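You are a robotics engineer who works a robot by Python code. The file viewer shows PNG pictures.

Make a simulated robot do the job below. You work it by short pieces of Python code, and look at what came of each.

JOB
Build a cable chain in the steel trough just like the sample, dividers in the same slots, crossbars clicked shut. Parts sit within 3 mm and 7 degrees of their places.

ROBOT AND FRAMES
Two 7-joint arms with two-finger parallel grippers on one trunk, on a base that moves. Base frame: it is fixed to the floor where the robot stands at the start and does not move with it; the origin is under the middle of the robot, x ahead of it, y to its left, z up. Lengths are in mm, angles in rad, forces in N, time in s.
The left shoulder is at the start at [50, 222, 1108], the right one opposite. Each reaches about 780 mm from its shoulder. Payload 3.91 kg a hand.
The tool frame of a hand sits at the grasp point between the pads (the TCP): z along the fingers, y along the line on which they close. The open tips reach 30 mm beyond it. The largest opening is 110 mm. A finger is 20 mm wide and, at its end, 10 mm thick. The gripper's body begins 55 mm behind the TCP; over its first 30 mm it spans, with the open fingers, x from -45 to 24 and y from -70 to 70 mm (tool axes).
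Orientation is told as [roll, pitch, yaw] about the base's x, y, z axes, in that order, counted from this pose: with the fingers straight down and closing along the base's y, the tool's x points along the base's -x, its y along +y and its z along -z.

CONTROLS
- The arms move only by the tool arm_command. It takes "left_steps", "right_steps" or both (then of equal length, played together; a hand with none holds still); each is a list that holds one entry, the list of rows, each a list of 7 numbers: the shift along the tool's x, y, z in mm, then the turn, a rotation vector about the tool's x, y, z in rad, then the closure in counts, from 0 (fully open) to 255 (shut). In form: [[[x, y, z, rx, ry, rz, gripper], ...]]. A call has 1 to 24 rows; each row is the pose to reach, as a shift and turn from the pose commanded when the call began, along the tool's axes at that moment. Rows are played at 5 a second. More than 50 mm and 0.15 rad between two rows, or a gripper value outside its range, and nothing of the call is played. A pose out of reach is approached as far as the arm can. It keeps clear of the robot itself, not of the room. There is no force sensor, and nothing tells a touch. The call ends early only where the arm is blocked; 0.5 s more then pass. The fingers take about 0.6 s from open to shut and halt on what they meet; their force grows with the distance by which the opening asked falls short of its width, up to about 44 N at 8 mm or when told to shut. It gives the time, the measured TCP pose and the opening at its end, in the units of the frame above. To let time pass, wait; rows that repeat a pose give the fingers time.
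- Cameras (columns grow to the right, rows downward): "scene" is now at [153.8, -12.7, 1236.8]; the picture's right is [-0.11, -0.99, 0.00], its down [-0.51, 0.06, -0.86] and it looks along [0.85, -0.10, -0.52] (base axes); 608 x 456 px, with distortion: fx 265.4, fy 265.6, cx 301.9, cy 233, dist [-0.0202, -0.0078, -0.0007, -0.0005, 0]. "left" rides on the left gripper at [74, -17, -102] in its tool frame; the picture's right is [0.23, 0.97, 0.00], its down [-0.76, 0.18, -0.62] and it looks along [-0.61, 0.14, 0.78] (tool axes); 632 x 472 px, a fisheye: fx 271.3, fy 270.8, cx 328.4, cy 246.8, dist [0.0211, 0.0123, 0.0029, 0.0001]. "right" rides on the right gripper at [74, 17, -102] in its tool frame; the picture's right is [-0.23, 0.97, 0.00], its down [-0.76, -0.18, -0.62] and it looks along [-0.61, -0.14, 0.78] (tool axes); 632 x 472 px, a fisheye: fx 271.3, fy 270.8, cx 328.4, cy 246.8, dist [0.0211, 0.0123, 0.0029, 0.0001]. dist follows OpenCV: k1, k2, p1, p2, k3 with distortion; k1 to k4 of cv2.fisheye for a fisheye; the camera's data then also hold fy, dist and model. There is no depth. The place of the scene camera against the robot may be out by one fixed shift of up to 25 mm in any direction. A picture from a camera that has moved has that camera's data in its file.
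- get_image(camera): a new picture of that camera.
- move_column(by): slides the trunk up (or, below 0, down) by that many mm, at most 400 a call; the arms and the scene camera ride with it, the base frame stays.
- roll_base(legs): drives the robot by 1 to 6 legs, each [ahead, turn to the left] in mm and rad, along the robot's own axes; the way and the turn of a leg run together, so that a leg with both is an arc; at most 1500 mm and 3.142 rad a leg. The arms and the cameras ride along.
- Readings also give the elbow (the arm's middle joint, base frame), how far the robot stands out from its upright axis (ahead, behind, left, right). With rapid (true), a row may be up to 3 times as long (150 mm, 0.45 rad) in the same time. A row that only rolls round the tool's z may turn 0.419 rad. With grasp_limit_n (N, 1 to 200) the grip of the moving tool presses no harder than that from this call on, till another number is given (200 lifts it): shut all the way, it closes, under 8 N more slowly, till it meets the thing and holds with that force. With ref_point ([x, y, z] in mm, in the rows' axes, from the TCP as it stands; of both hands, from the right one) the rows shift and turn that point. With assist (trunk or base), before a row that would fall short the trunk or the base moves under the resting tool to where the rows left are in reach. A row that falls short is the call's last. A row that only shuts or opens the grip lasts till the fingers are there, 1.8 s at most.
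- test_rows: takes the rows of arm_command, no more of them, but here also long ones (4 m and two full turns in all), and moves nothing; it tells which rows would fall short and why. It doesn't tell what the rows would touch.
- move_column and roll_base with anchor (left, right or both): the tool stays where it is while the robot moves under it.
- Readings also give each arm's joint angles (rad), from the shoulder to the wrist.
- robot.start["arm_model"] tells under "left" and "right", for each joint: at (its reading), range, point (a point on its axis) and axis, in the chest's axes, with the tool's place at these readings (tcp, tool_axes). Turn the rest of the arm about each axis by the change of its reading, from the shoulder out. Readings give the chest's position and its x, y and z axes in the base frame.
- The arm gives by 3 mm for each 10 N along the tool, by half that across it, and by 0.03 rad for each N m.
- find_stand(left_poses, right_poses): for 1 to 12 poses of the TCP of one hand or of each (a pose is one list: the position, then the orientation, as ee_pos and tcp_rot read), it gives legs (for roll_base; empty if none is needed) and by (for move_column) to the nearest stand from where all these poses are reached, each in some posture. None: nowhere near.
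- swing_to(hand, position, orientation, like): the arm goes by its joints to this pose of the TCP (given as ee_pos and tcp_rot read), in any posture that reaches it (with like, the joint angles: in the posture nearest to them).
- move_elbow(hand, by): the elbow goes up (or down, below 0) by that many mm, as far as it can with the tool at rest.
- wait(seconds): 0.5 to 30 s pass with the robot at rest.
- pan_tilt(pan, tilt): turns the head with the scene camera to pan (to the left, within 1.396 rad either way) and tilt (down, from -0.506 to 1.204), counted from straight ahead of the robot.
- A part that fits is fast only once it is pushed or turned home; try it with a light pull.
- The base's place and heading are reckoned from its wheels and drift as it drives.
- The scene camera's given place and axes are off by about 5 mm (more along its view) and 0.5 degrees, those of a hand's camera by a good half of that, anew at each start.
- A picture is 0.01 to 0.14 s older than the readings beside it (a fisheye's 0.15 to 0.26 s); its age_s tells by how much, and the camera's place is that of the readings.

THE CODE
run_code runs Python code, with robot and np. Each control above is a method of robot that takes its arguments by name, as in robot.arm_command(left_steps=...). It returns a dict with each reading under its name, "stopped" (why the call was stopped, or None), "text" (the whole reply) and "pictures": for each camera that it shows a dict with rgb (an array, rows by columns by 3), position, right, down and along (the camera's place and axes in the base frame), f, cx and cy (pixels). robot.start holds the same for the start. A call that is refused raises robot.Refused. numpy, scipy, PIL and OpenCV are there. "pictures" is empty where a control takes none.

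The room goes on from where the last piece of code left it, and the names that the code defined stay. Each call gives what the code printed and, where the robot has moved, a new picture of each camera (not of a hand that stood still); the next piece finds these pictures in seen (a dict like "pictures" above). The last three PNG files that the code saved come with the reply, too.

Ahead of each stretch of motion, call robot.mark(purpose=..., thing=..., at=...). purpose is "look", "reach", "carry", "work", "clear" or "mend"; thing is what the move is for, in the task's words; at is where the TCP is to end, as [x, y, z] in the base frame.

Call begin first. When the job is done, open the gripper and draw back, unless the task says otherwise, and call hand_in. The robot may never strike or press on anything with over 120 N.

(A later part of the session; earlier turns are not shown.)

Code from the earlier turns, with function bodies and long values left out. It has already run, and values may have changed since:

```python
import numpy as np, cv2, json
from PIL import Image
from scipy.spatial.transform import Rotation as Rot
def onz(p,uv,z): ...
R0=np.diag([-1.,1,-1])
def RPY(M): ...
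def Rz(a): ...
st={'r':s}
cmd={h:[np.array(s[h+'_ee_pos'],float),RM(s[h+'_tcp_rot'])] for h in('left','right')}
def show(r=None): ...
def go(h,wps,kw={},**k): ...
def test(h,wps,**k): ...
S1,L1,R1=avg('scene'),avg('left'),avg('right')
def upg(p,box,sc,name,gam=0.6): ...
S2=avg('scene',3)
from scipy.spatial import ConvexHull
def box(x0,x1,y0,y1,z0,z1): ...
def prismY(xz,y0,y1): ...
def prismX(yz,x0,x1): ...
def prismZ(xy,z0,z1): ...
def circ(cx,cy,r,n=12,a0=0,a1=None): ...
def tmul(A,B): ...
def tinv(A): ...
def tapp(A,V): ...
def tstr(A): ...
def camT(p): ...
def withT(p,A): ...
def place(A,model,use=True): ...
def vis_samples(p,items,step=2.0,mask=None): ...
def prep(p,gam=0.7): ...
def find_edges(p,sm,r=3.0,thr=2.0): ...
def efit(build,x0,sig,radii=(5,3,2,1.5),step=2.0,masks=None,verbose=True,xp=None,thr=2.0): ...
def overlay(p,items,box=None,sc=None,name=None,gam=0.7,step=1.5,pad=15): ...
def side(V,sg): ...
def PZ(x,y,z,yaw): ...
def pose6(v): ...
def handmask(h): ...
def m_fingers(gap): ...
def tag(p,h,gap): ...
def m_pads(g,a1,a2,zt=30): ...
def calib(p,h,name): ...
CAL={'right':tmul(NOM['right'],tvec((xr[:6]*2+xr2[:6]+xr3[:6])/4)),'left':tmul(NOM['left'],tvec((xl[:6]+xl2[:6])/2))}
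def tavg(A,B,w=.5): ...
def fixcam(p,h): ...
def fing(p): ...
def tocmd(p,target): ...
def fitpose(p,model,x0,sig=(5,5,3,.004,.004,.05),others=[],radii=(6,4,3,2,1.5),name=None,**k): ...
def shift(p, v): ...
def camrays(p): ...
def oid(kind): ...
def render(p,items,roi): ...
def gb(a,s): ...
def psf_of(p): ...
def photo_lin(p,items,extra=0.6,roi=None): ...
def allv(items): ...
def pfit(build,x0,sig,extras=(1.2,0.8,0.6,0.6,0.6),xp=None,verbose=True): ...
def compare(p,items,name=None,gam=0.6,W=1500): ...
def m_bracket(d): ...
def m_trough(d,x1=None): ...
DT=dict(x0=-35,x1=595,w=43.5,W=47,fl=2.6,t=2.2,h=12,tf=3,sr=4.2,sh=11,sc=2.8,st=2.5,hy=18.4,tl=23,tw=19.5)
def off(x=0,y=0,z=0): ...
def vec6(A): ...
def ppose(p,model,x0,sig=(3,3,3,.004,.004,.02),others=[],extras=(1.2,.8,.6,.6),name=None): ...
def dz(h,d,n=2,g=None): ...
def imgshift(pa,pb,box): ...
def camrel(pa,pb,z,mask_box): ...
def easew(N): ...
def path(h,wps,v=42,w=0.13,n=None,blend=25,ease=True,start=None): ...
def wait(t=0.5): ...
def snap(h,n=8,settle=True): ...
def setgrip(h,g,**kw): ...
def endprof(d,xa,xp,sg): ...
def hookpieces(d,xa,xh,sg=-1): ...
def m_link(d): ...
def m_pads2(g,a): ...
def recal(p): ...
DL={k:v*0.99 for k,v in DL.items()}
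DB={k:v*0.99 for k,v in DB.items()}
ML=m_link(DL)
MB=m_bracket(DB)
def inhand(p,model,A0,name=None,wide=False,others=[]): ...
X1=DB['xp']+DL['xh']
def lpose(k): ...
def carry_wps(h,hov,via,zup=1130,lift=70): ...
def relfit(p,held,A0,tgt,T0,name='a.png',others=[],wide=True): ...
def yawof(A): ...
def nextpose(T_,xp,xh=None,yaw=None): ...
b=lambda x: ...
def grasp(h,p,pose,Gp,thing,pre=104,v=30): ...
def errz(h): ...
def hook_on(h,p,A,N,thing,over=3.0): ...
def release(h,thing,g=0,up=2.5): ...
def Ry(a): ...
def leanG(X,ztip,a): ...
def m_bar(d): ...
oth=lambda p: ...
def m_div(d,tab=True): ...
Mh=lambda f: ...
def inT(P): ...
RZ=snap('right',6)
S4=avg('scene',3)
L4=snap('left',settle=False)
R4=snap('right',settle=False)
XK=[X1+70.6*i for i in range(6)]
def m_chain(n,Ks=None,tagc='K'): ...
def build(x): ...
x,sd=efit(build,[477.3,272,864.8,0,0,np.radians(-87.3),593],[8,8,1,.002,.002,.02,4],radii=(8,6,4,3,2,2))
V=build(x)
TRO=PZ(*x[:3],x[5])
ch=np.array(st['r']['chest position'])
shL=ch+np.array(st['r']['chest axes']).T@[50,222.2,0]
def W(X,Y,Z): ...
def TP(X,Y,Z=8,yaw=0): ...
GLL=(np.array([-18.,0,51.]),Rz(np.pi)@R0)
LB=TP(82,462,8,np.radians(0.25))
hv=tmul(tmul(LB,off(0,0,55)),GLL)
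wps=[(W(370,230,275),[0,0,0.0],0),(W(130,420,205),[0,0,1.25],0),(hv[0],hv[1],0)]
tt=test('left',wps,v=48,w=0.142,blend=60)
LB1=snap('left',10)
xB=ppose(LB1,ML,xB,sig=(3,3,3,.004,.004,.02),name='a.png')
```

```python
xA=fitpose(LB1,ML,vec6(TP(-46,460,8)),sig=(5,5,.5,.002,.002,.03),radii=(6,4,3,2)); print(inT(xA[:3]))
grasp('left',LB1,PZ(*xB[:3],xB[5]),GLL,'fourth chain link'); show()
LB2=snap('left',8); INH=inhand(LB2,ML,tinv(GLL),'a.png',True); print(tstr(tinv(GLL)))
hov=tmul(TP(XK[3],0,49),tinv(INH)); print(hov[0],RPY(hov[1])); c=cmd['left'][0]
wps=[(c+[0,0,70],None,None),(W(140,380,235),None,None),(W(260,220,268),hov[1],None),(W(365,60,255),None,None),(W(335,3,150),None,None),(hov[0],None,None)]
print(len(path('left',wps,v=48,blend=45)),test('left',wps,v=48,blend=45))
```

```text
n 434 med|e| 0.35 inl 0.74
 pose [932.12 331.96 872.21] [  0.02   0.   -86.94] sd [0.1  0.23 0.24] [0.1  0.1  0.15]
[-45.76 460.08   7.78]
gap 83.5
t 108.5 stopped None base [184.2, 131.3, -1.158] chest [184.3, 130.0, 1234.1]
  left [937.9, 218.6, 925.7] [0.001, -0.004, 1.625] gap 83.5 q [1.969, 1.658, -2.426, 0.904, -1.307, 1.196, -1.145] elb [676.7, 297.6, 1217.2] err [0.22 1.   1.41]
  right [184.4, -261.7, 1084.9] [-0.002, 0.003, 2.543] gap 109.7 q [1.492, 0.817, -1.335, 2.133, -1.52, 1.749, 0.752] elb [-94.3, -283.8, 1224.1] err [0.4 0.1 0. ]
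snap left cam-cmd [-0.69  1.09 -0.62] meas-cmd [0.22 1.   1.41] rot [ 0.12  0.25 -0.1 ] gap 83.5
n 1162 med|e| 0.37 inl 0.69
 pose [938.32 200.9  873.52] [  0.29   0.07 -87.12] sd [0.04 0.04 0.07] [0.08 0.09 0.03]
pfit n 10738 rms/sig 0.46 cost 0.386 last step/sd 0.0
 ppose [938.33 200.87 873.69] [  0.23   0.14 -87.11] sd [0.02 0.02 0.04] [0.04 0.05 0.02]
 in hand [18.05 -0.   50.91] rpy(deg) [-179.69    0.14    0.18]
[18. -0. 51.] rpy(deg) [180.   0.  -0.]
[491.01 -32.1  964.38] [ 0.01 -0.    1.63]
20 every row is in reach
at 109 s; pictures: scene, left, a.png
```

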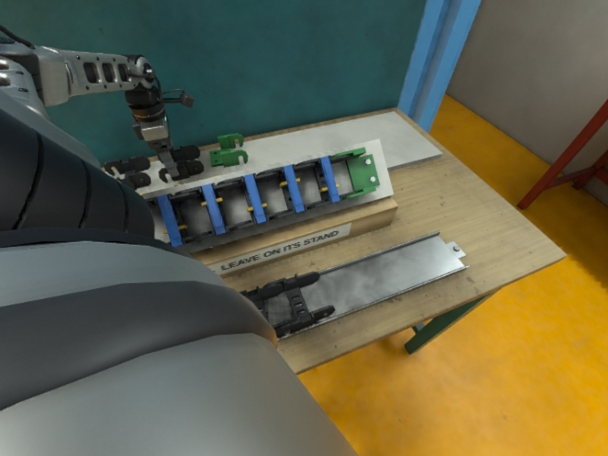

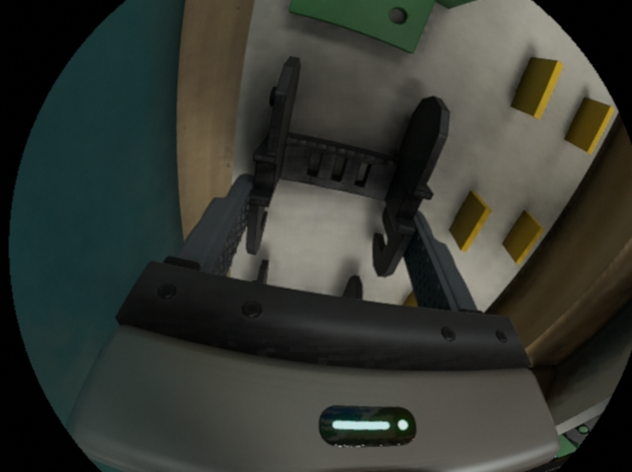

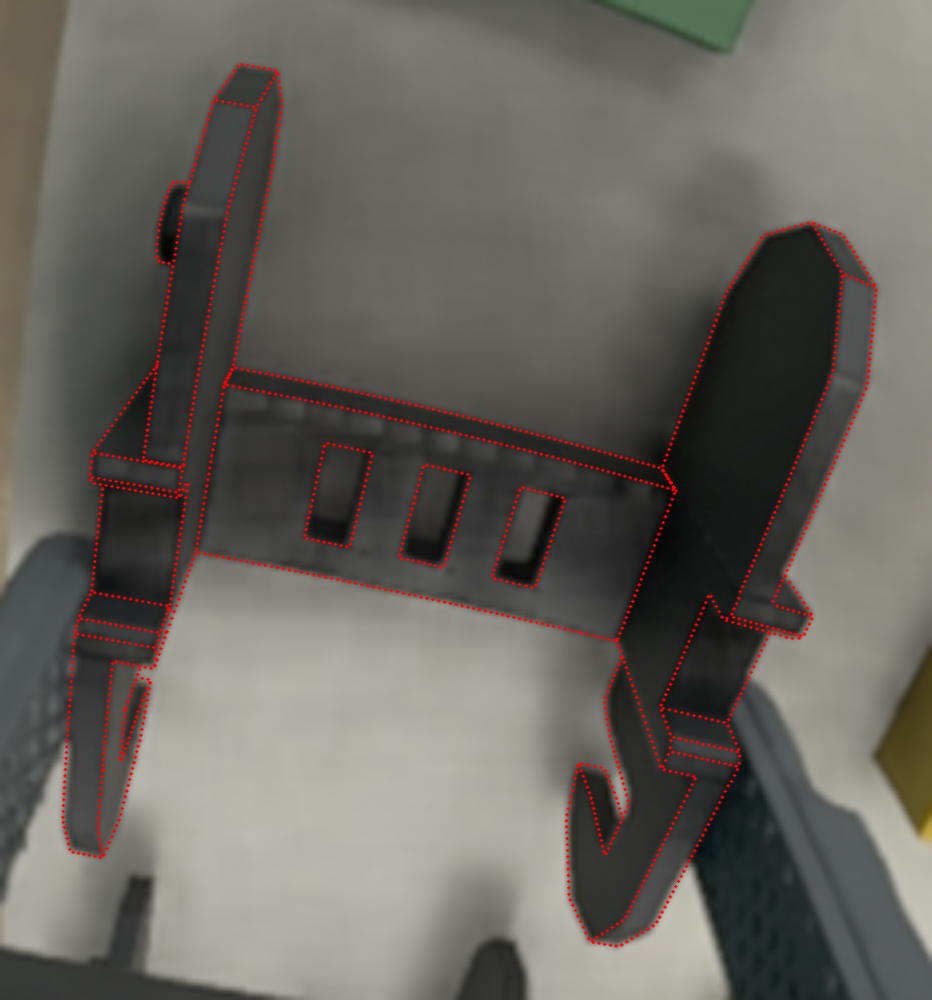

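```python
Cx=Rot.from_euler('x',np.radians(-0.3)).as_matrix(); Cc=(np.array([0,0,35.])-Cx@[0,0,35.],Cx)
CAL['left']=tmul(Cc,CAL['left']); INH=tmul(Cc,INH); print(tstr(INH))
hov=tmul(TP(XK[3],0,49),tinv(INH))
wps=[(c+[0,0,70],None,None),(W(140,380,235),None,None),(W(260,220,268),hov[1],None),(W(365,60,255),None,None),(W(335,3,150),None,None),(hov[0],None,None)]
robot.mark(purpose='carry',thing='fourth chain link',at=list(hov[0]-[0,0,49]))
go('left',wps,v=48,blend=45); show()
LB3=snap('left',10)
xt_=fitpose(LB3,ML,vec6(TP(XK[2],0,0)),sig=(5,5,2,.003,.003,.01),radii=(8,5,3,2),others=place(tmul(LB3['tcp'],INH),ML,False)+place(TP(XK[1],0,0),ML,False))
A,H_,T_=relfit(LB3,ML,INH,ML,PZ(*xt_[:3],xt_[5]),others=place(tmul(pose6(xt_),off(-70.6)),ML,False)); N4=nextpose(T_,DL['xp']); print('offset',tstr(tmul(tinv(N4),H_)))
```

```text
[18.05  0.08 50.9 ] rpy(deg) [-179.99    0.14    0.18]
t 113.5 stopped None base [184.2, 131.3, -1.158] chest [184.3, 130.0, 1233.7]
  left [490.9, -32.4, 964.5] [0.0, 0.0, 1.629] gap 83.5 q [1.602, 1.127, -1.977, 2.456, -1.862, 1.323, 1.009] elb [706.4, 143.9, 1230.2] err [ 0.07 -0.29  0.12]
  right [184.5, -261.8, 1084.8] [-0.002, 0.001, 2.543] gap 109.7 q [1.492, 0.817, -1.333, 2.133, -1.52, 1.751, 0.752] elb [-94.3, -283.8, 1224.1] err [ 0.5  0.  -0.1]
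snap left cam-cmd [ 1.18 -0.47  0.36] meas-cmd [ 0.07 -0.19  0.12] rot [-0.11 -0.04  0.07] gap 83.5
n 553 med|e| 0.40 inl 0.66
 pose [487.98  19.79 864.03] [ -0.15   0.06 -87.19] sd [0.09 0.17 0.24] [0.12 0.14 0.1 ]
 pose [487.95  19.8  864.02] [ -0.15   0.06 -87.19] sd [0.09 0.17 0.24] [0.12 0.14 0.1 ]
pfit n 14668 rms/sig 0.49 cost 0.495 last step/sd 0.3
 in hand [18.36  0.15 50.99] rpy(deg) [179.84   0.23   0.17]
 target  [488.21  19.58 864.55] rpy(deg) [  0.03   0.2  -87.41] sd [0.06 0.09 0.13]
 held in target [70.26  1.03 49.32] rpy(deg) [-0.17 -0.39  0.54]
offset [-0.64  1.02 49.2 ] rpy(deg) [-0.14 -0.19  0.54]
at 114 s; pictures: scene, left, a.png
```

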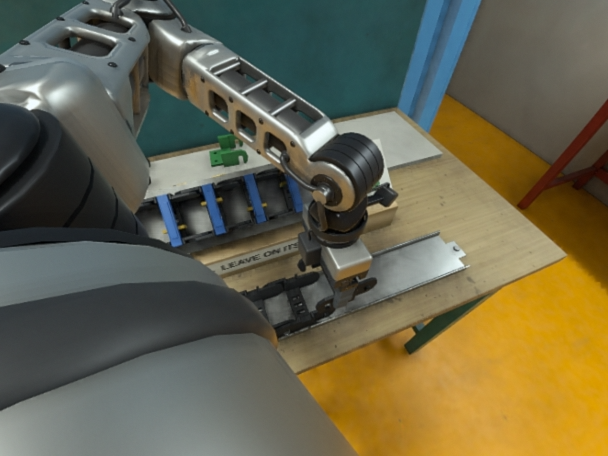

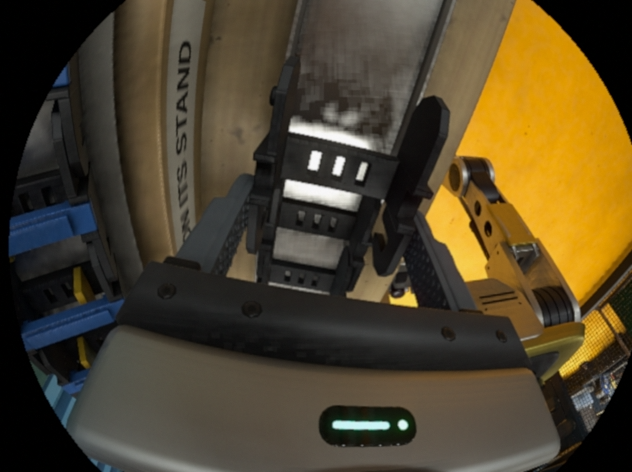

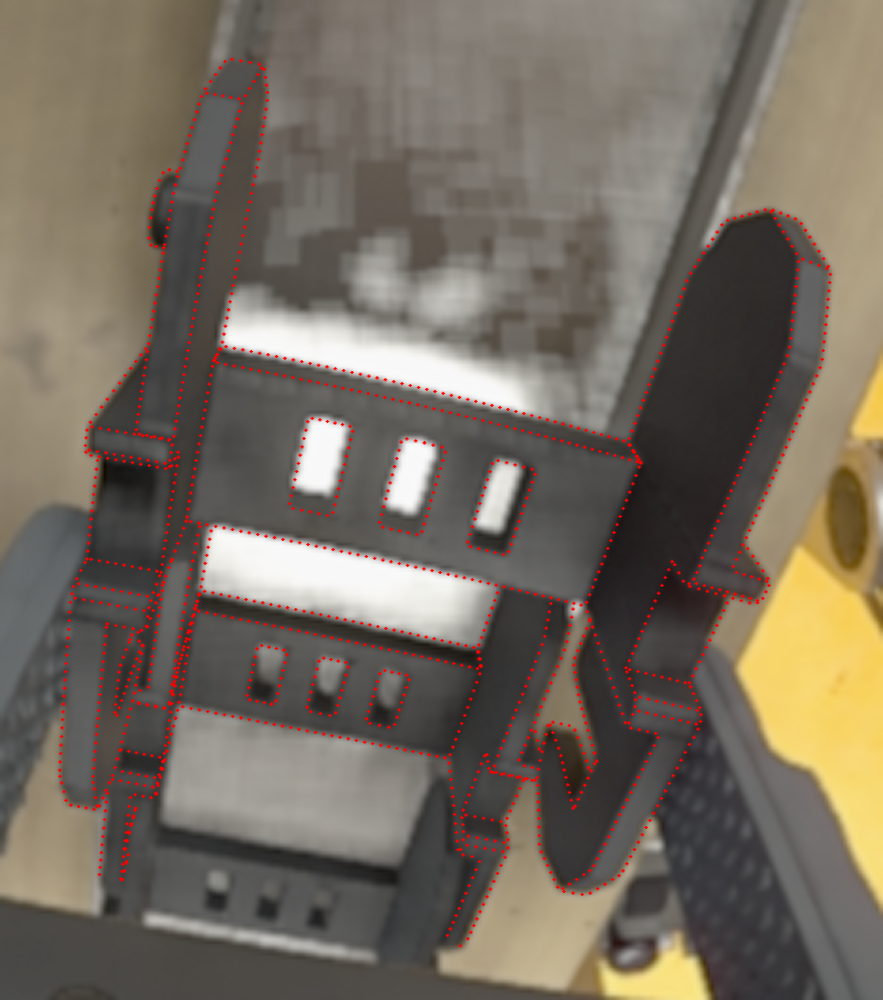

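```python
occ=place(H_,ML,False)
def m_rails(x0,x1):
    d=DT; m=[(box(x0,x1,-d['W'],d['W'],-3,0),'sT')]
    for sg in(1,-1): m.append((side(prismX([(d['w'],0),(d['W'],0),(d['w']+d['fl']+d['t'],d['h']),(d['w']+d['fl'],d['h'])],x0,x1),sg),'sT'))
    return m
def jointfit(p,A,held,n,name='a.png',Y0=0,tro=None):
    """held part, chain of n links (last one free) and trough in one picture"""
    tro=TRO if tro is None else tro
    def b(x):
        F=pose6(x[6:12]); it=place(pose6(x[:6]),held,'H')+place(tmul(F,off(0,x[15])),m_rails(-35,DT['x1']))
        for i in range(max(0,n-3),n-1): it+=place(tmul(F,off(XK[i])),ML,'K%d'%i)
        it+=place(tmul(F,PZ(XK[n-1]+x[12],x[13],0,x[14])),ML,'L')
        return [(p,it+fing(p))]
    x0=np.r_[vec6(tmul(p['tcp'],A)),vec6(tro),0,0,0,0]
    x,sd=pfit(b,x0,[1,.5,1,.004,.01,.004, 3,3,2,.003,.002,.006, .4,.4,.004,.5],extras=(1.2,.8,.6,.6,.6))
    F=pose6(x[6:12]); T_=tmul(F,PZ(XK[n-1]+x[12],x[13],0,x[14])); H_=pose6(x[:6])
    print(' frame',tstr(F),'last',x[12:14],np.degrees(x[14]),'rail dy',x[15]); print(' in hand',tstr(tmul(tinv(p['tcp']),H_)))
    if name: overlay(*b(x)[0],name=name,step=2.2,gam=.6,box=(220,0,470,310))
    return tmul(tinv(p['tcp']),H_),H_,T_,F
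A,H_,T_,F=jointfit(LB3,A,ML,3,tro=tmul(PZ(*T_[0],np.radians(-87.1)),off(-XK[2])))
N4=nextpose(T_,DL['xp']); print('offset',tstr(tmul(tinv(N4),H_)))
```

```text
pfit n 19324 rms/sig 0.47 cost 0.464 last step/sd 0.1
 frame [476.92 261.65 866.59] rpy(deg) [  0.01   0.66 -87.21] last [ 0.18 -0.58] -0.2039000464035047 rail dy -0.3139545869490058
 in hand [18.37  0.14 50.97] rpy(deg) [179.83   0.21   0.17]
offset [-0.25  1.06 50.23] rpy(deg) [-0.14 -0.18  0.54]
at 114 s; pictures: a.png
```

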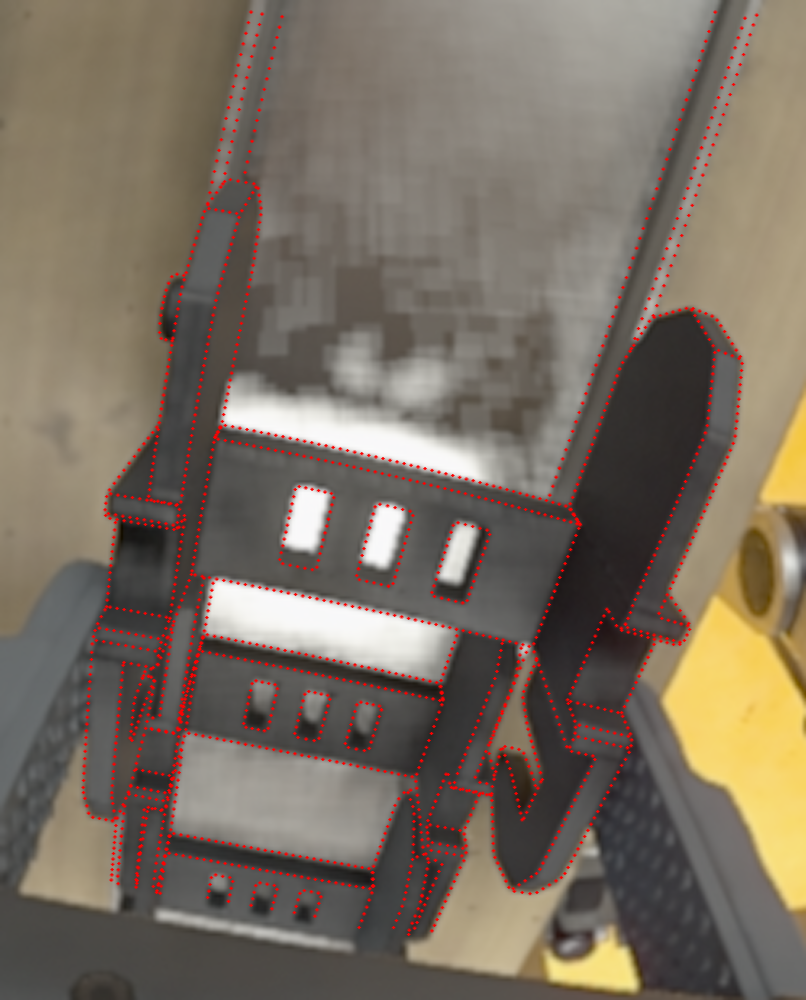

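```python
YT=np.radians(-87.22)
N4=nextpose(T_,DL['xp']-0.2,yaw=YT); N4=(np.r_[N4[0][:2],864.2],N4[1])
ok=hook_on('left',LB3,A,N4,'fourth chain link'); print(ok)
LB4=snap('left'); A,H_,T_=relfit(LB4,ML,A,ML,PZ(*T_[0][:2],864.5,yawof(T_)),others=place(tmul(T_,off(-70.6)),ML,False)); print('offset',tstr(tmul(tinv(nextpose(T_,DL['xp'])),H_)))
```

```text
stage 1 lag 0.9
stage 2 lag 4.5
True
snap left cam-cmd [0.48 1.38 4.16] meas-cmd [ 0.62 -0.23  4.7 ] rot [-0.07  0.2  -0.02] gap 83.5
 pose [487.88  20.51 865.34] [ -0.11  -0.07 -87.32] sd [0.08 0.12 0.13] [0.1  0.11 0.1 ]
pfit n 14362 rms/sig 0.46 cost 0.431 last step/sd 0.1
 in hand [18.38  0.23 50.98] rpy(deg) [179.66   0.26   0.13]
 target  [487.98  20.49 865.49] rpy(deg) [ -0.07  -0.18 -87.32] sd [0.05 0.06 0.08]
 held in target [70.48 -0.22 -0.35] rpy(deg) [-0.34  0.18  0.06]
offset [-0.46 -0.25 -0.24] rpy(deg) [-0.41  0.    0.06]
at 117 s; pictures: scene, left, a.png
```

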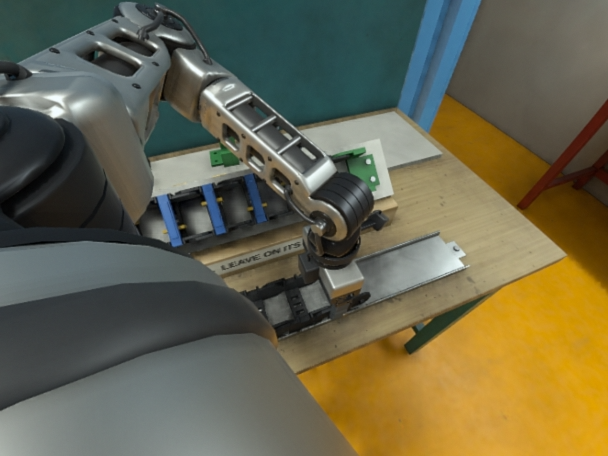

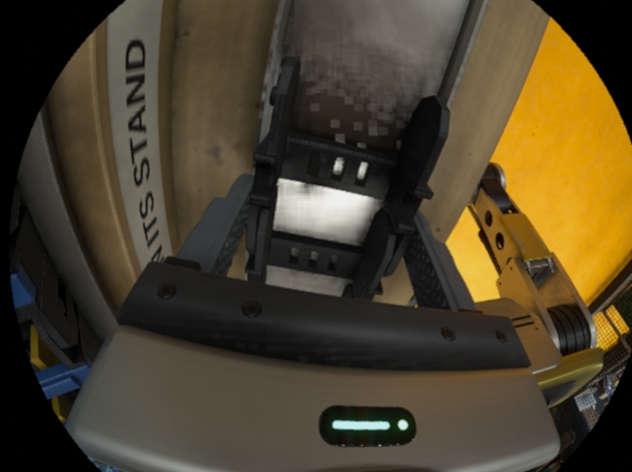

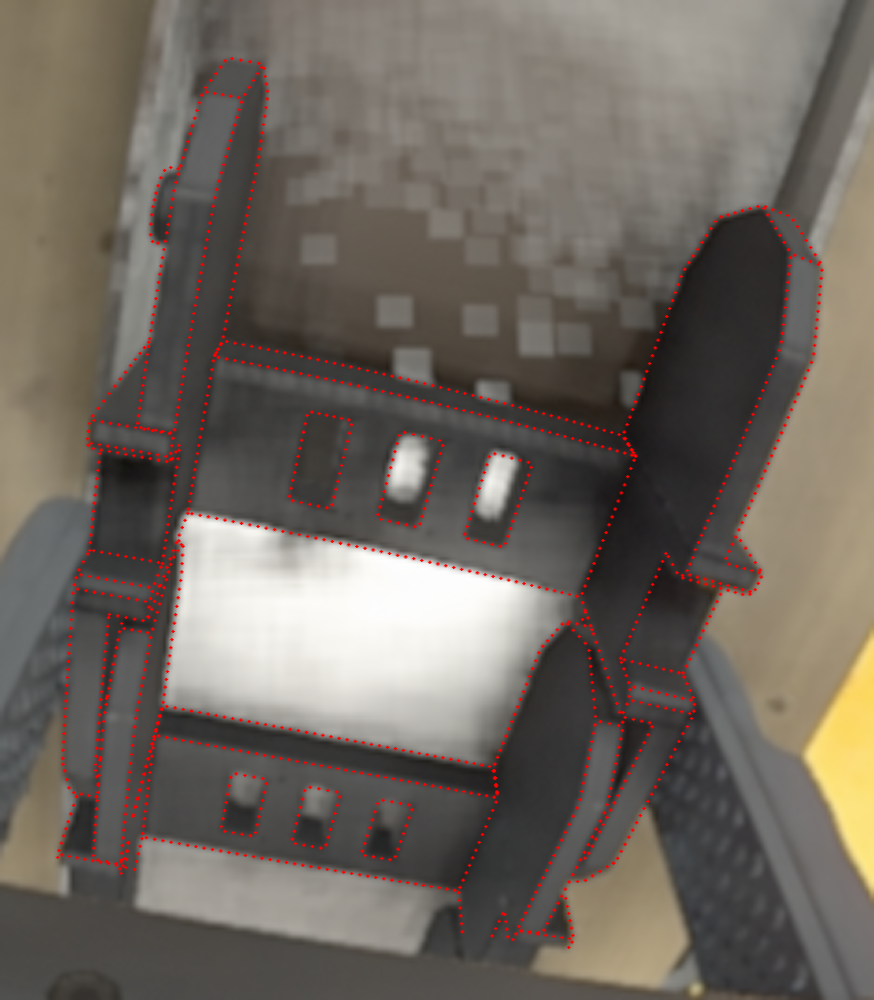

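```python
K4=H_
TRO=tmul(PZ(*K4[0][:2],864.6,YT),off(-XK[3])); print(tstr(TRO))
LA=PZ(*xA[:3],xA[5]); hv=tmul(tmul(LA,off(0,0,50)),GLL); c=cmd['left'][0]
wps=[(c+[0,-5,65],None,0),(W(345,45,235),None,0),(W(220,235,248),hv[1],0),(hv[0]+[-20,-25,60],None,0),(hv[0],None,0)]
tt=test('left',wps,v=48,blend=45); print(tt); assert 'every' in tt
release('left','fourth chain link',up=3.5)
robot.mark(purpose='reach',thing='fifth chain link',at=list(hv[0]-[0,0,50]))
go('left',wps,v=48,blend=45); show()
LA1=snap('left',8); xA=fitpose(LA1,ML,xA,sig=(4,4,2,.002,.002,.03),radii=(6,4,3,2)); xA=ppose(LA1,ML,xA,sig=(3,3,3,.004,.004,.02),name='a.png')
```

```text
[475.9  261.94 864.6 ] rpy(deg) [  0.     0.   -87.22]
every row is in reach
t 121.6 stopped None base [184.2, 131.3, -1.158] chest [183.7, 130.3, 1236.7]
  left [929.7, 352.0, 973.4] [-0.001, 0.002, 1.621] gap 109.6 q [1.817, 1.887, -1.967, 0.792, -1.51, 1.401, -1.445] elb [642.7, 349.0, 1210.1] err [-1.46  2.06  0.19]
  right [184.3, -261.8, 1084.9] [-0.002, 0.003, 2.541] gap 109.7 q [1.489, 0.819, -1.337, 2.133, -1.524, 1.747, 0.752] elb [-97.9, -282.6, 1221.7] err [0.3 0.  0. ]
snap left cam-cmd [-0.43  1.02 -0.45] meas-cmd [-1.36  1.86  0.29] rot [-0.06 -0.1  -0.21] gap 109.6
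n 905 med|e| 0.29 inl 0.75
 pose [930.42 331.21 872.66] [ -0.04   0.03 -87.09] sd [0.05 0.06 0.13] [0.08 0.09 0.05]
pfit n 8035 rms/sig 0.45 cost 0.399 last step/sd 0.1
 ppose [930.44 331.22 872.78] [ -0.08   0.2  -87.07] sd [0.03 0.03 0.06] [0.05 0.07 0.02]
at 122 s; pictures: scene, left, a.png
```

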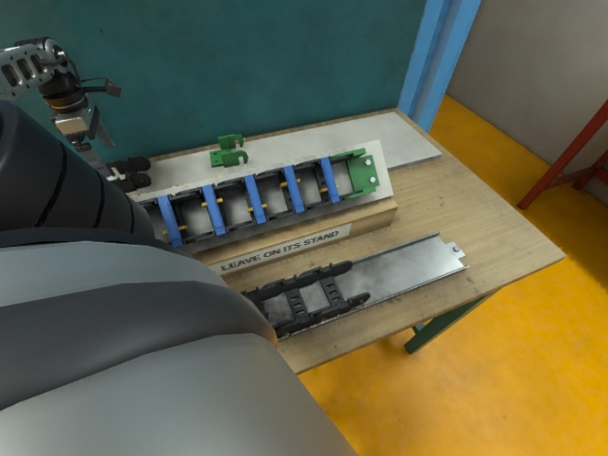

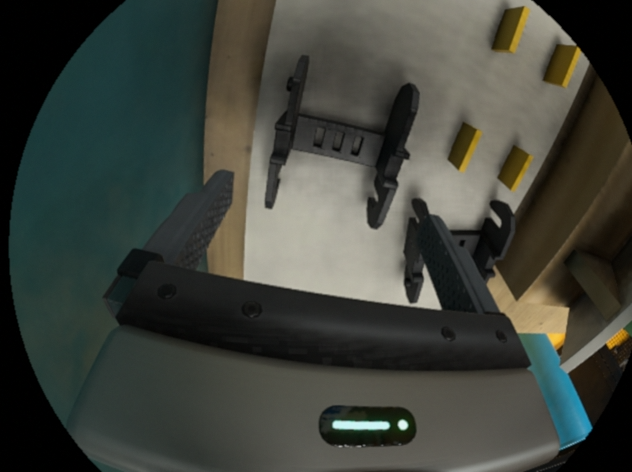

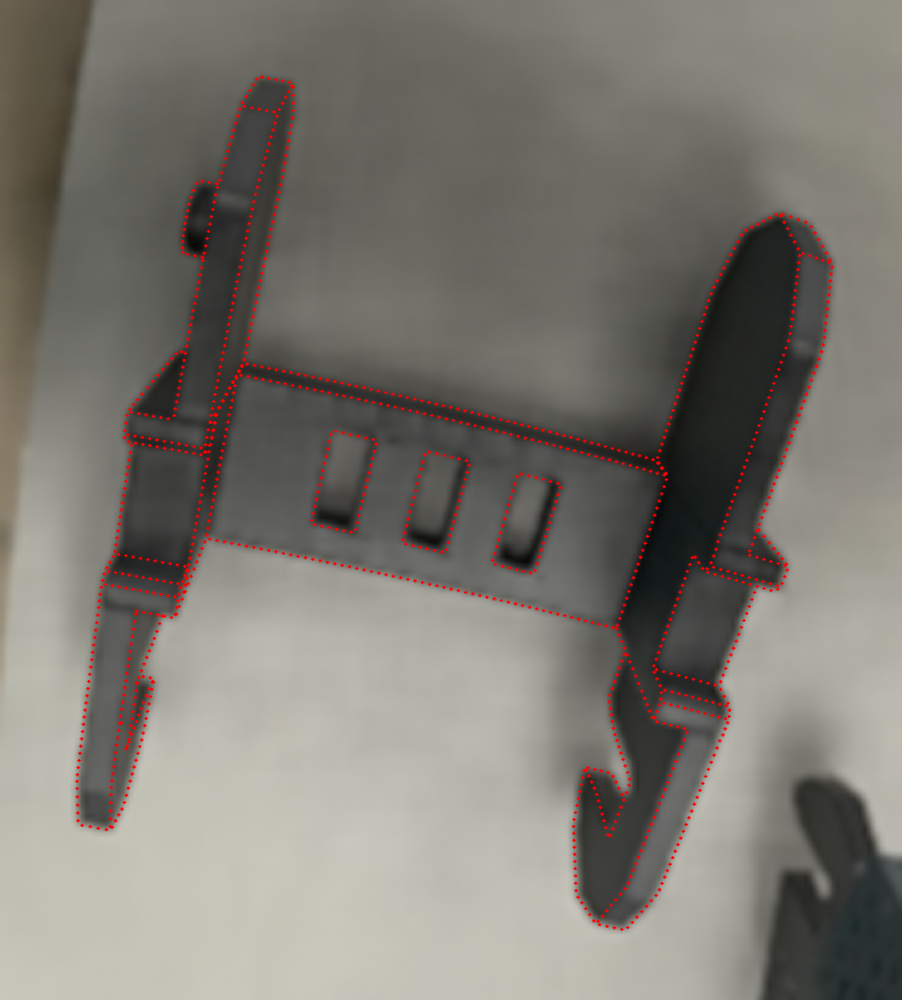

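```python
xE=fitpose(LA1,ML,vec6(TP(-112,337,8,np.radians(195))),sig=(8,8,.5,.002,.002,.04),radii=(10,8,5,3,2),name='a.png'); print(inT(xE[:3]),np.degrees(xE[5]-YT)%360)
from scipy.spatial import cKDTree
def surf(items,step=2.0):
    out=[]
    for V,k in items:
        H=ConvexHull(V)
        for sx in H.simplices:
            a,b,c=V[sx]; n=int(max(np.linalg.norm(b-a),np.linalg.norm(c-a))/step)+1
            u,v=np.meshgrid(np.linspace(0,1,n+1),np.linspace(0,1,n+1)); m=u+v<=1+1e-9
            out.append(a+np.outer(u[m],b-a)+np.outer(v[m],c-a))
    return np.vstack(out)
def m_fing_true(gap):
    out=[]
    for sg in(1,-1):
        g=gap/2+1.2
        out+=[(side(box(-10,10,g,g+10,8,30),sg),'s'),(side(box(-10,10,g,g+14.5,-55,9),sg),'s')]
    return out
def clearance(tcp,gap,items):
    return cKDTree(surf(items,1.5)).query(surf(place(tcp,m_fing_true(gap)),1.5))[0].min()
for gap in (104,96,92):
    print(gap,clearance(tmul(PZ(*xA[:3],xA[5]),GLL),gap,place(pose6(xE),ML)))
```

```text
n 392 med|e| 0.36 inl 0.72
 pose [798.62 394.03 872.9 ] [  0.08   0.02 107.84] sd [0.2  0.15 0.23] [0.1  0.11 0.11]
[-116.28  328.74    8.3 ] 195.06294340024357
104 9.493823681195101
96 12.582125753716497
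92 14.296799945396646
at 122 s; pictures: a.png
```

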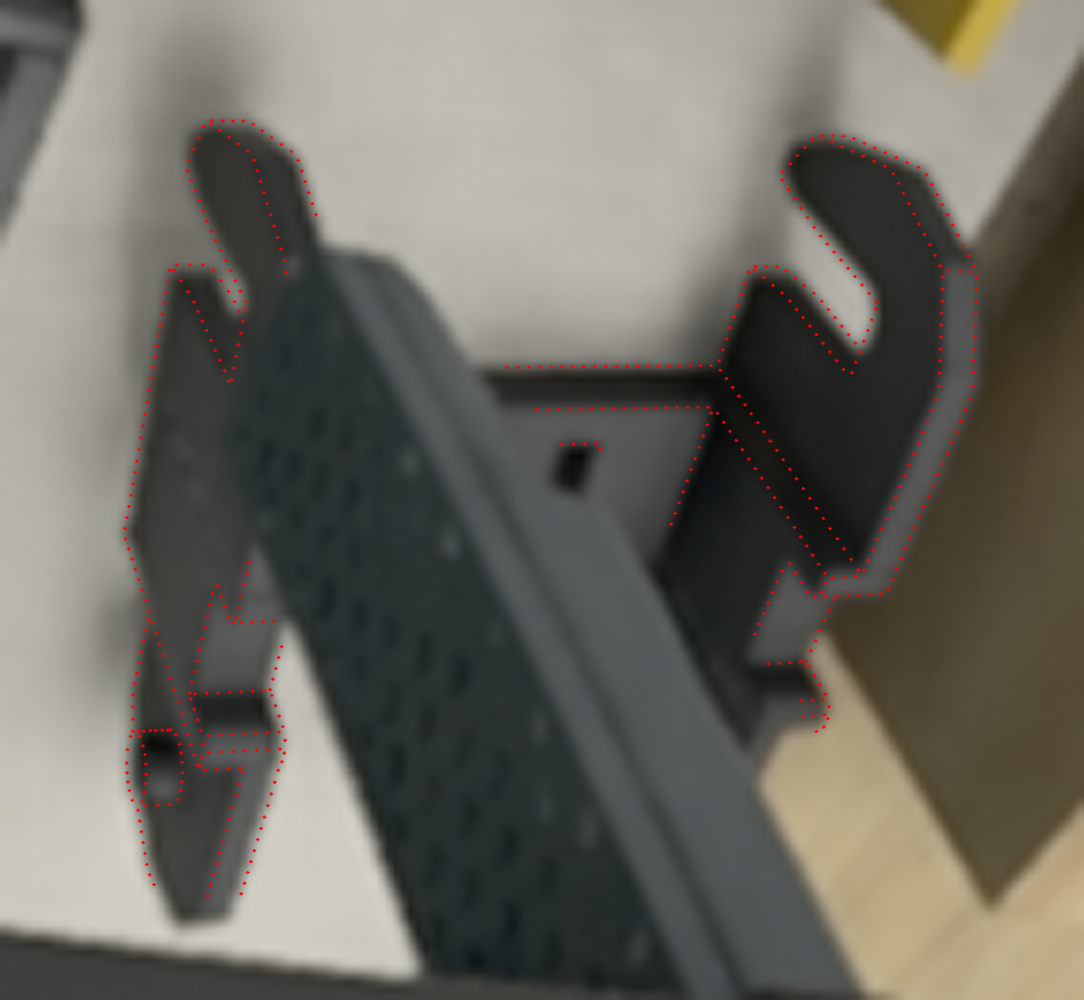

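```python
grasp('left',LA1,PZ(*xA[:3],xA[5]),GLL,'fifth chain link',pre=99)
LA2=snap('left',8); INH=inhand(LA2,ML,tinv(GLL),None,True)
assert np.abs(INH[0]-tinv(GLL)[0]).max()<3
hov=tmul(TP(XK[4],0,48),tinv(INH)); c=cmd['left'][0]
wps=[(c+[0,0,75],None,None),(W(40,385,232),None,None),(W(210,225,266),hov[1],None),(W(365,55,255),None,None),(hov[0]+[3,-8,60],None,None),(hov[0],None,None)]
tt=test('left',wps,v=48,blend=45); print(tt); assert 'every' in tt
robot.mark(purpose='carry',thing='fifth chain link',at=list(hov[0]-[0,0,48]))
go('left',wps,v=48,blend=45); show()
LA3=snap('left',10)
A,H_,T_=relfit(LA3,ML,INH,ML,TP(XK[3],0,0),others=place(TP(XK[2],0,0),ML,False),name=None); N5=nextpose(T_,DL['xp']); print('offset',tstr(tmul(tinv(N5),H_)))
A2,H2,T2,F=jointfit(LA3,A,ML,4,tro=tmul(PZ(*T_[0],YT),off(-XK[3]))); print('offset',tstr(tmul(tinv(nextpose(T2,DL['xp'])),H2)))
```

```text
gap 83.4
snap left cam-cmd [ 0.38 -0.51 -1.39] meas-cmd [-1.22  0.74 -1.86] rot [-0.18 -0.19  0.17] gap 83.4
n 1175 med|e| 0.37 inl 0.69
 pose [930.94 329.35 872.17] [  0.01  -0.17 -87.08] sd [0.04 0.04 0.07] [0.08 0.09 0.03]
pfit n 10816 rms/sig 0.48 cost 0.427 last step/sd 0.1
 ppose [930.97 329.37 872.29] [ -0.03   0.07 -87.1 ] sd [0.02 0.02 0.04] [0.04 0.05 0.02]
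 in hand [18.42  0.17 49.98] rpy(deg) [179.89  -0.19   0.41]
every row is in reach
t 129.1 stopped None base [184.2, 131.3, -1.158] chest [184.2, 130.0, 1233.6]
  left [494.0, -101.7, 962.4] [-0.001, 0.005, 1.628] gap 83.4 q [1.199, 0.972, -1.466, 2.213, -1.864, 1.531, 0.885] elb [691.3, 108.3, 1167.1] err [ 0.49  0.18 -0.12]
  right [184.4, -261.7, 1084.9] [-0.002, 0.003, 2.541] gap 109.7 q [1.48, 0.815, -1.319, 2.131, -1.524, 1.759, 0.752] elb [-100.7, -286.0, 1218.5] err [0.4 0.1 0. ]
snap left cam-cmd [ 2.78  0.69 -0.5 ] meas-cmd [ 0.59  0.28 -0.22] rot [-0.01  0.02  0.1 ] gap 83.4
 pose [491.24 -48.86 864.72] [ -0.16   0.02 -87.11] sd [0.08 0.15 0.21] [0.12 0.14 0.09]
pfit n 14836 rms/sig 0.51 cost 0.523 last step/sd 0.2
 in hand [18.7   0.29 50.09] rpy(deg) [179.73  -0.15   0.43]
 target  [491.33 -48.92 864.91] rpy(deg) [ -0.06   0.06 -87.26] sd [0.05 0.09 0.13]
 held in target [71.42  1.28 47.3 ] rpy(deg) [-0.13 -0.11  0.12]
offset [ 0.45  1.31 47.27] rpy(deg) [-0.18 -0.05  0.12]
pfit n 19266 rms/sig 0.48 cost 0.481 last step/sd 0.1
 frame [476.01 263.22 867.49] rpy(deg) [ -0.01   0.58 -87.16] last [-0.16 -0.16] -0.19333355296861798 rail dy -0.009895584317362446
 in hand [18.7   0.32 50.1 ] rpy(deg) [179.67  -0.14   0.42]
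offset [ 0.72  1.38 48.16] rpy(deg) [-0.24 -0.06  0.22]
at 130 s; pictures: scene, left, a.png
```

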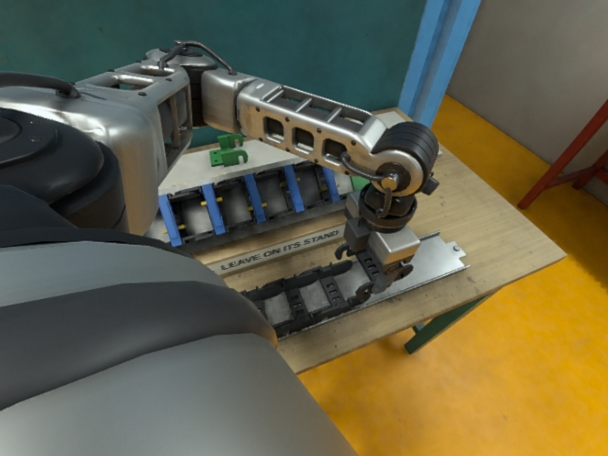

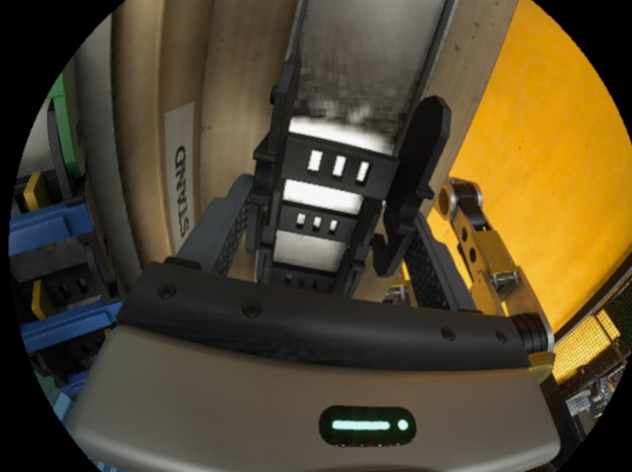

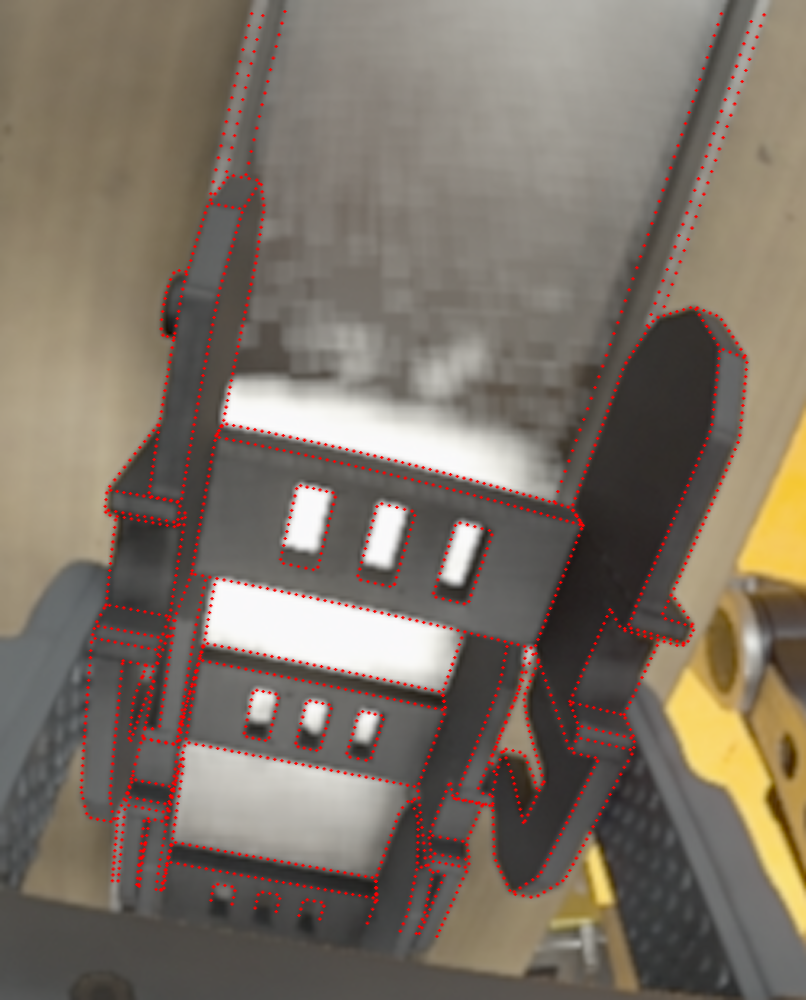

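```python
N5=nextpose(T_,DL['xp']-0.3,yaw=YT)
ok=hook_on('left',LA3,A,N5,'fifth chain link'); print(ok)
LA4=snap('left'); A,H_,T_=relfit(LA4,ML,A,ML,T_,others=place(tmul(T_,off(-70.6)),ML,False)); print('offset',tstr(tmul(tinv(nextpose(T_,DL['xp'])),H_)))
```

```text
stage 1 lag -0.4
stage 2 lag 3.4
True
snap left cam-cmd [2.59 1.5  2.65] meas-cmd [1.34 0.45 3.03] rot [-0.   -0.05  0.06] gap 83.4
 pose [491.83 -48.76 864.75] [ -0.16  -0.02 -87.29] sd [0.07 0.11 0.13] [0.1  0.11 0.09]
pfit n 14485 rms/sig 0.49 cost 0.476 last step/sd 0.1
 in hand [18.75  0.3  50.06] rpy(deg) [179.58  -0.01   0.4 ]
 target  [491.88 -48.83 864.92] rpy(deg) [ -0.11  -0.1  -87.21] sd [0.04 0.06 0.07]
 held in target [70.36 -0.25  0.05] rpy(deg) [ 0.03 -0.04 -0.02]
offset [-0.6  -0.29  0.11] rpy(deg) [-0.08 -0.14 -0.02]
at 132 s; pictures: scene, left, a.png
```

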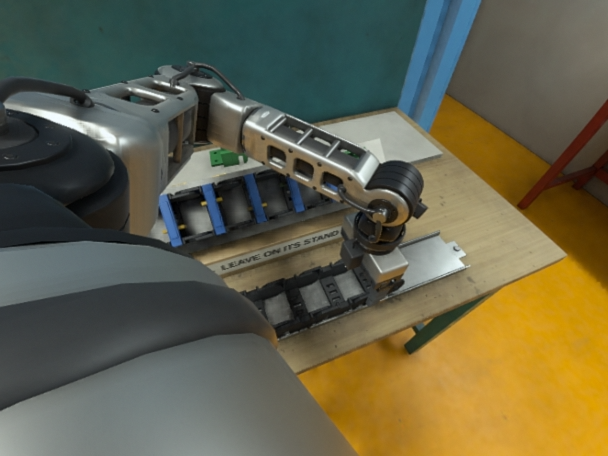

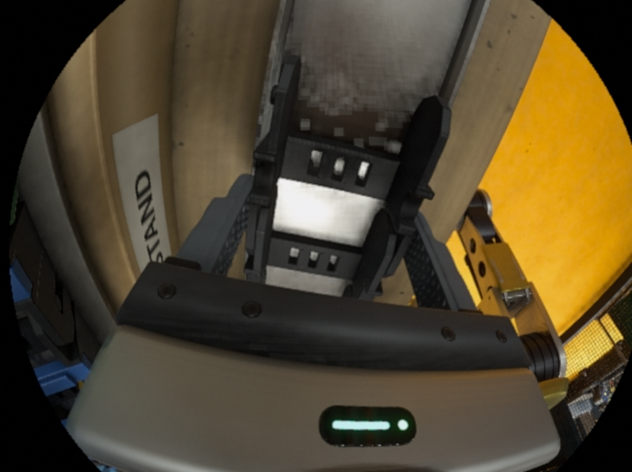

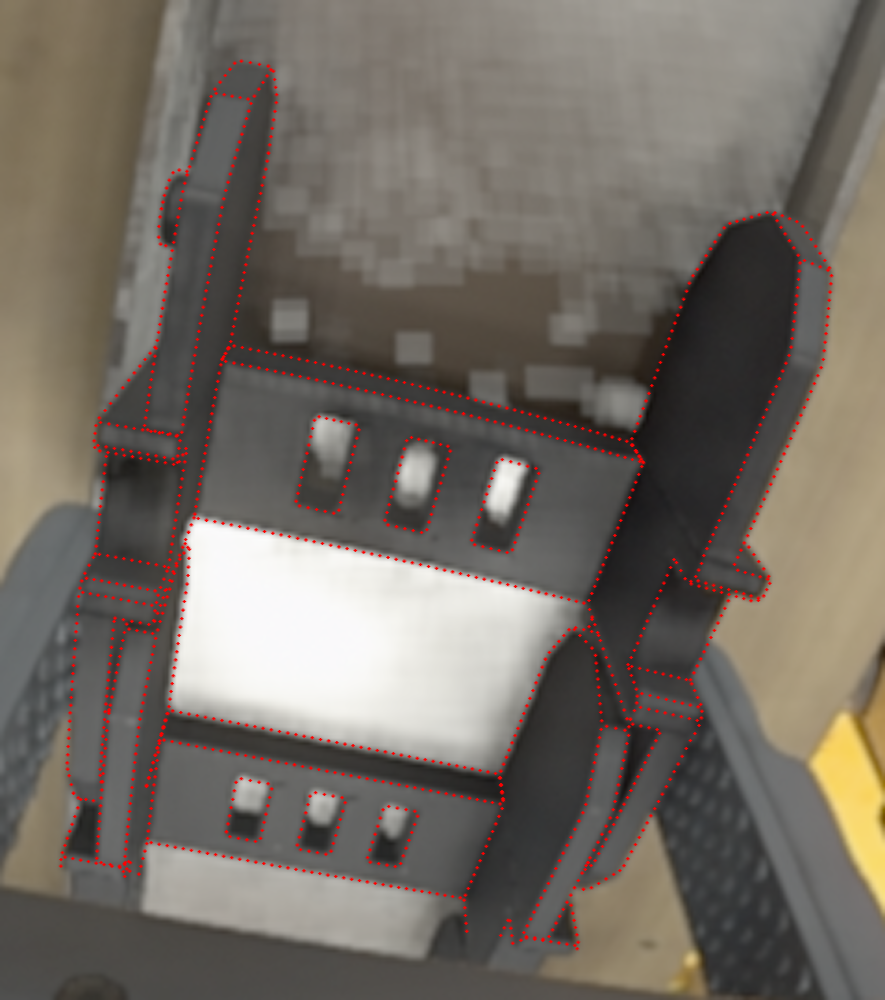

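```python
K5=H_
def m_hookbr(d,dl):
    """hook bracket, origin at its holes, hooks toward -X"""
    m=[(box(-d['p1'],-d['p0'],-d['wi'],d['wi'],0,d['tp']),'s')]
    for sg in(1,-1):
        m.append((side(box(-d['b1'],-d['b0'],d['wi'],d['wo'],0,d['H']),sg),'s'))
        m+=[(side(prismY(pr,dl['wh'],dl['wo']),sg),'s') for pr in hookpieces(dl,-d['b1'],-d['xp'])]
        m.append((prismZ(circ(0,sg*d['hy'],d['hr'],12),d['tp']-.5,d['tp']+.02),'sh'))
    return m
MH=m_hookbr(DB,DL)
DX=dict(w=8.3,l=42.5,h=8,rw=6.8,rl=30,rh=10.3); DV=dict(l=17,t=2.7,h=24.4,tl=7,th=8)
SLOT=[1,-1,1,-1,1,-1]
def m_full(x1,pitch,xe,dx=DX,zb=None,nb=6,nd=6,nl=6,end=True,slots=SLOT):
    m=place(off(),MB,'B'); MX=m_bar(dx); MV=m_div(DV,False)
    for i in range(nl):
        X=x1+pitch*i; m+=place(off(X),ML,'K%d'%i)
        if i<nd: m+=place(off(X,slots[i]*DL['sp'],DL['tf']),MV,'V')
        if i<nb: m+=place(off(X,0,DL['Hn'] if zb is None else zb),MX,'X')
    if end: m+=place(off(x1+5*pitch+xe),MH,'E')
    return m
TRO1=PZ(469.7,280.3,864.8,np.radians(-83.93)); TRO0=PZ(476.5,276,864,np.radians(-85.55))
SM=(np.array([-87.7,173,110.]),Rot.from_euler('xyz',[np.radians(38),0,0.009]).as_matrix())
sv=[(RZ,TRO1),(R1,TRO0),(L1,TRO0),(S2,TRO0),(L4,TRO)]; iniS=[]
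for p,T0 in sv:
    xs=fitpose(p,m_full(100.4,70.6,100.4),vec6(tmul(T0,SM)),sig=(8,8,8,.05,.01,.02),radii=(10,7,5,3,2)); iniS.append(xs); print('   ',tstr(tmul(tinv(T0),pose6(xs))))
ims=[overlay(p,place(pose6(x),m_full(100.4,70.6,100.4))+fing(p),step=2.5) for (p,_),x in zip(sv,iniS)]
for im,n_ in zip([ims[0],ims[1],ims[2]],'abc'): Image.fromarray(im).save(n_+'.png')
```

```text
n 1556 med|e| 0.31 inl 0.81
 pose [637.1  389.94 972.88] [ 39.76  -0.01 -83.77] sd [0.31 0.04 0.39] [0.12 0.07 0.06]
    [-91.33 178.06 108.08] rpy(deg) [39.76 -0.01  0.16]
n 2417 med|e| 0.36 inl 0.71
 pose [647.08 378.28 970.57] [ 38.72   0.03 -85.32] sd [0.17 0.08 0.23] [0.15 0.05 0.03]
    [-88.74 178.   106.57] rpy(deg) [38.72  0.03  0.23]
n 3305 med|e| 0.38 inl 0.70
 pose [643.56 379.71 968.08] [ 39.85  -0.24 -85.5 ] sd [0.07 0.04 0.22] [0.07 0.04 0.01]
    [-90.43 174.6  104.08] rpy(deg) [39.85 -0.24  0.05]
n 2665 med|e| 0.49 inl 0.58
 pose [642.51 373.51 980.07] [ 43.56   0.2  -85.21] sd [0.23 0.06 0.21] [0.17 0.04 0.05]
    [-84.34 173.07 116.07] rpy(deg) [43.56  0.2   0.34]
n 1291 med|e| 0.37 inl 0.68
 pose [647.05 364.31 971.3 ] [ 39.6    0.15 -86.85] sd [0.65 0.13 1.05] [0.14 0.13 0.08]
    [-93.95 175.91 106.7 ] rpy(deg) [39.6   0.15  0.37]
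at 132 s; pictures: a.png, b.png, c.png
```

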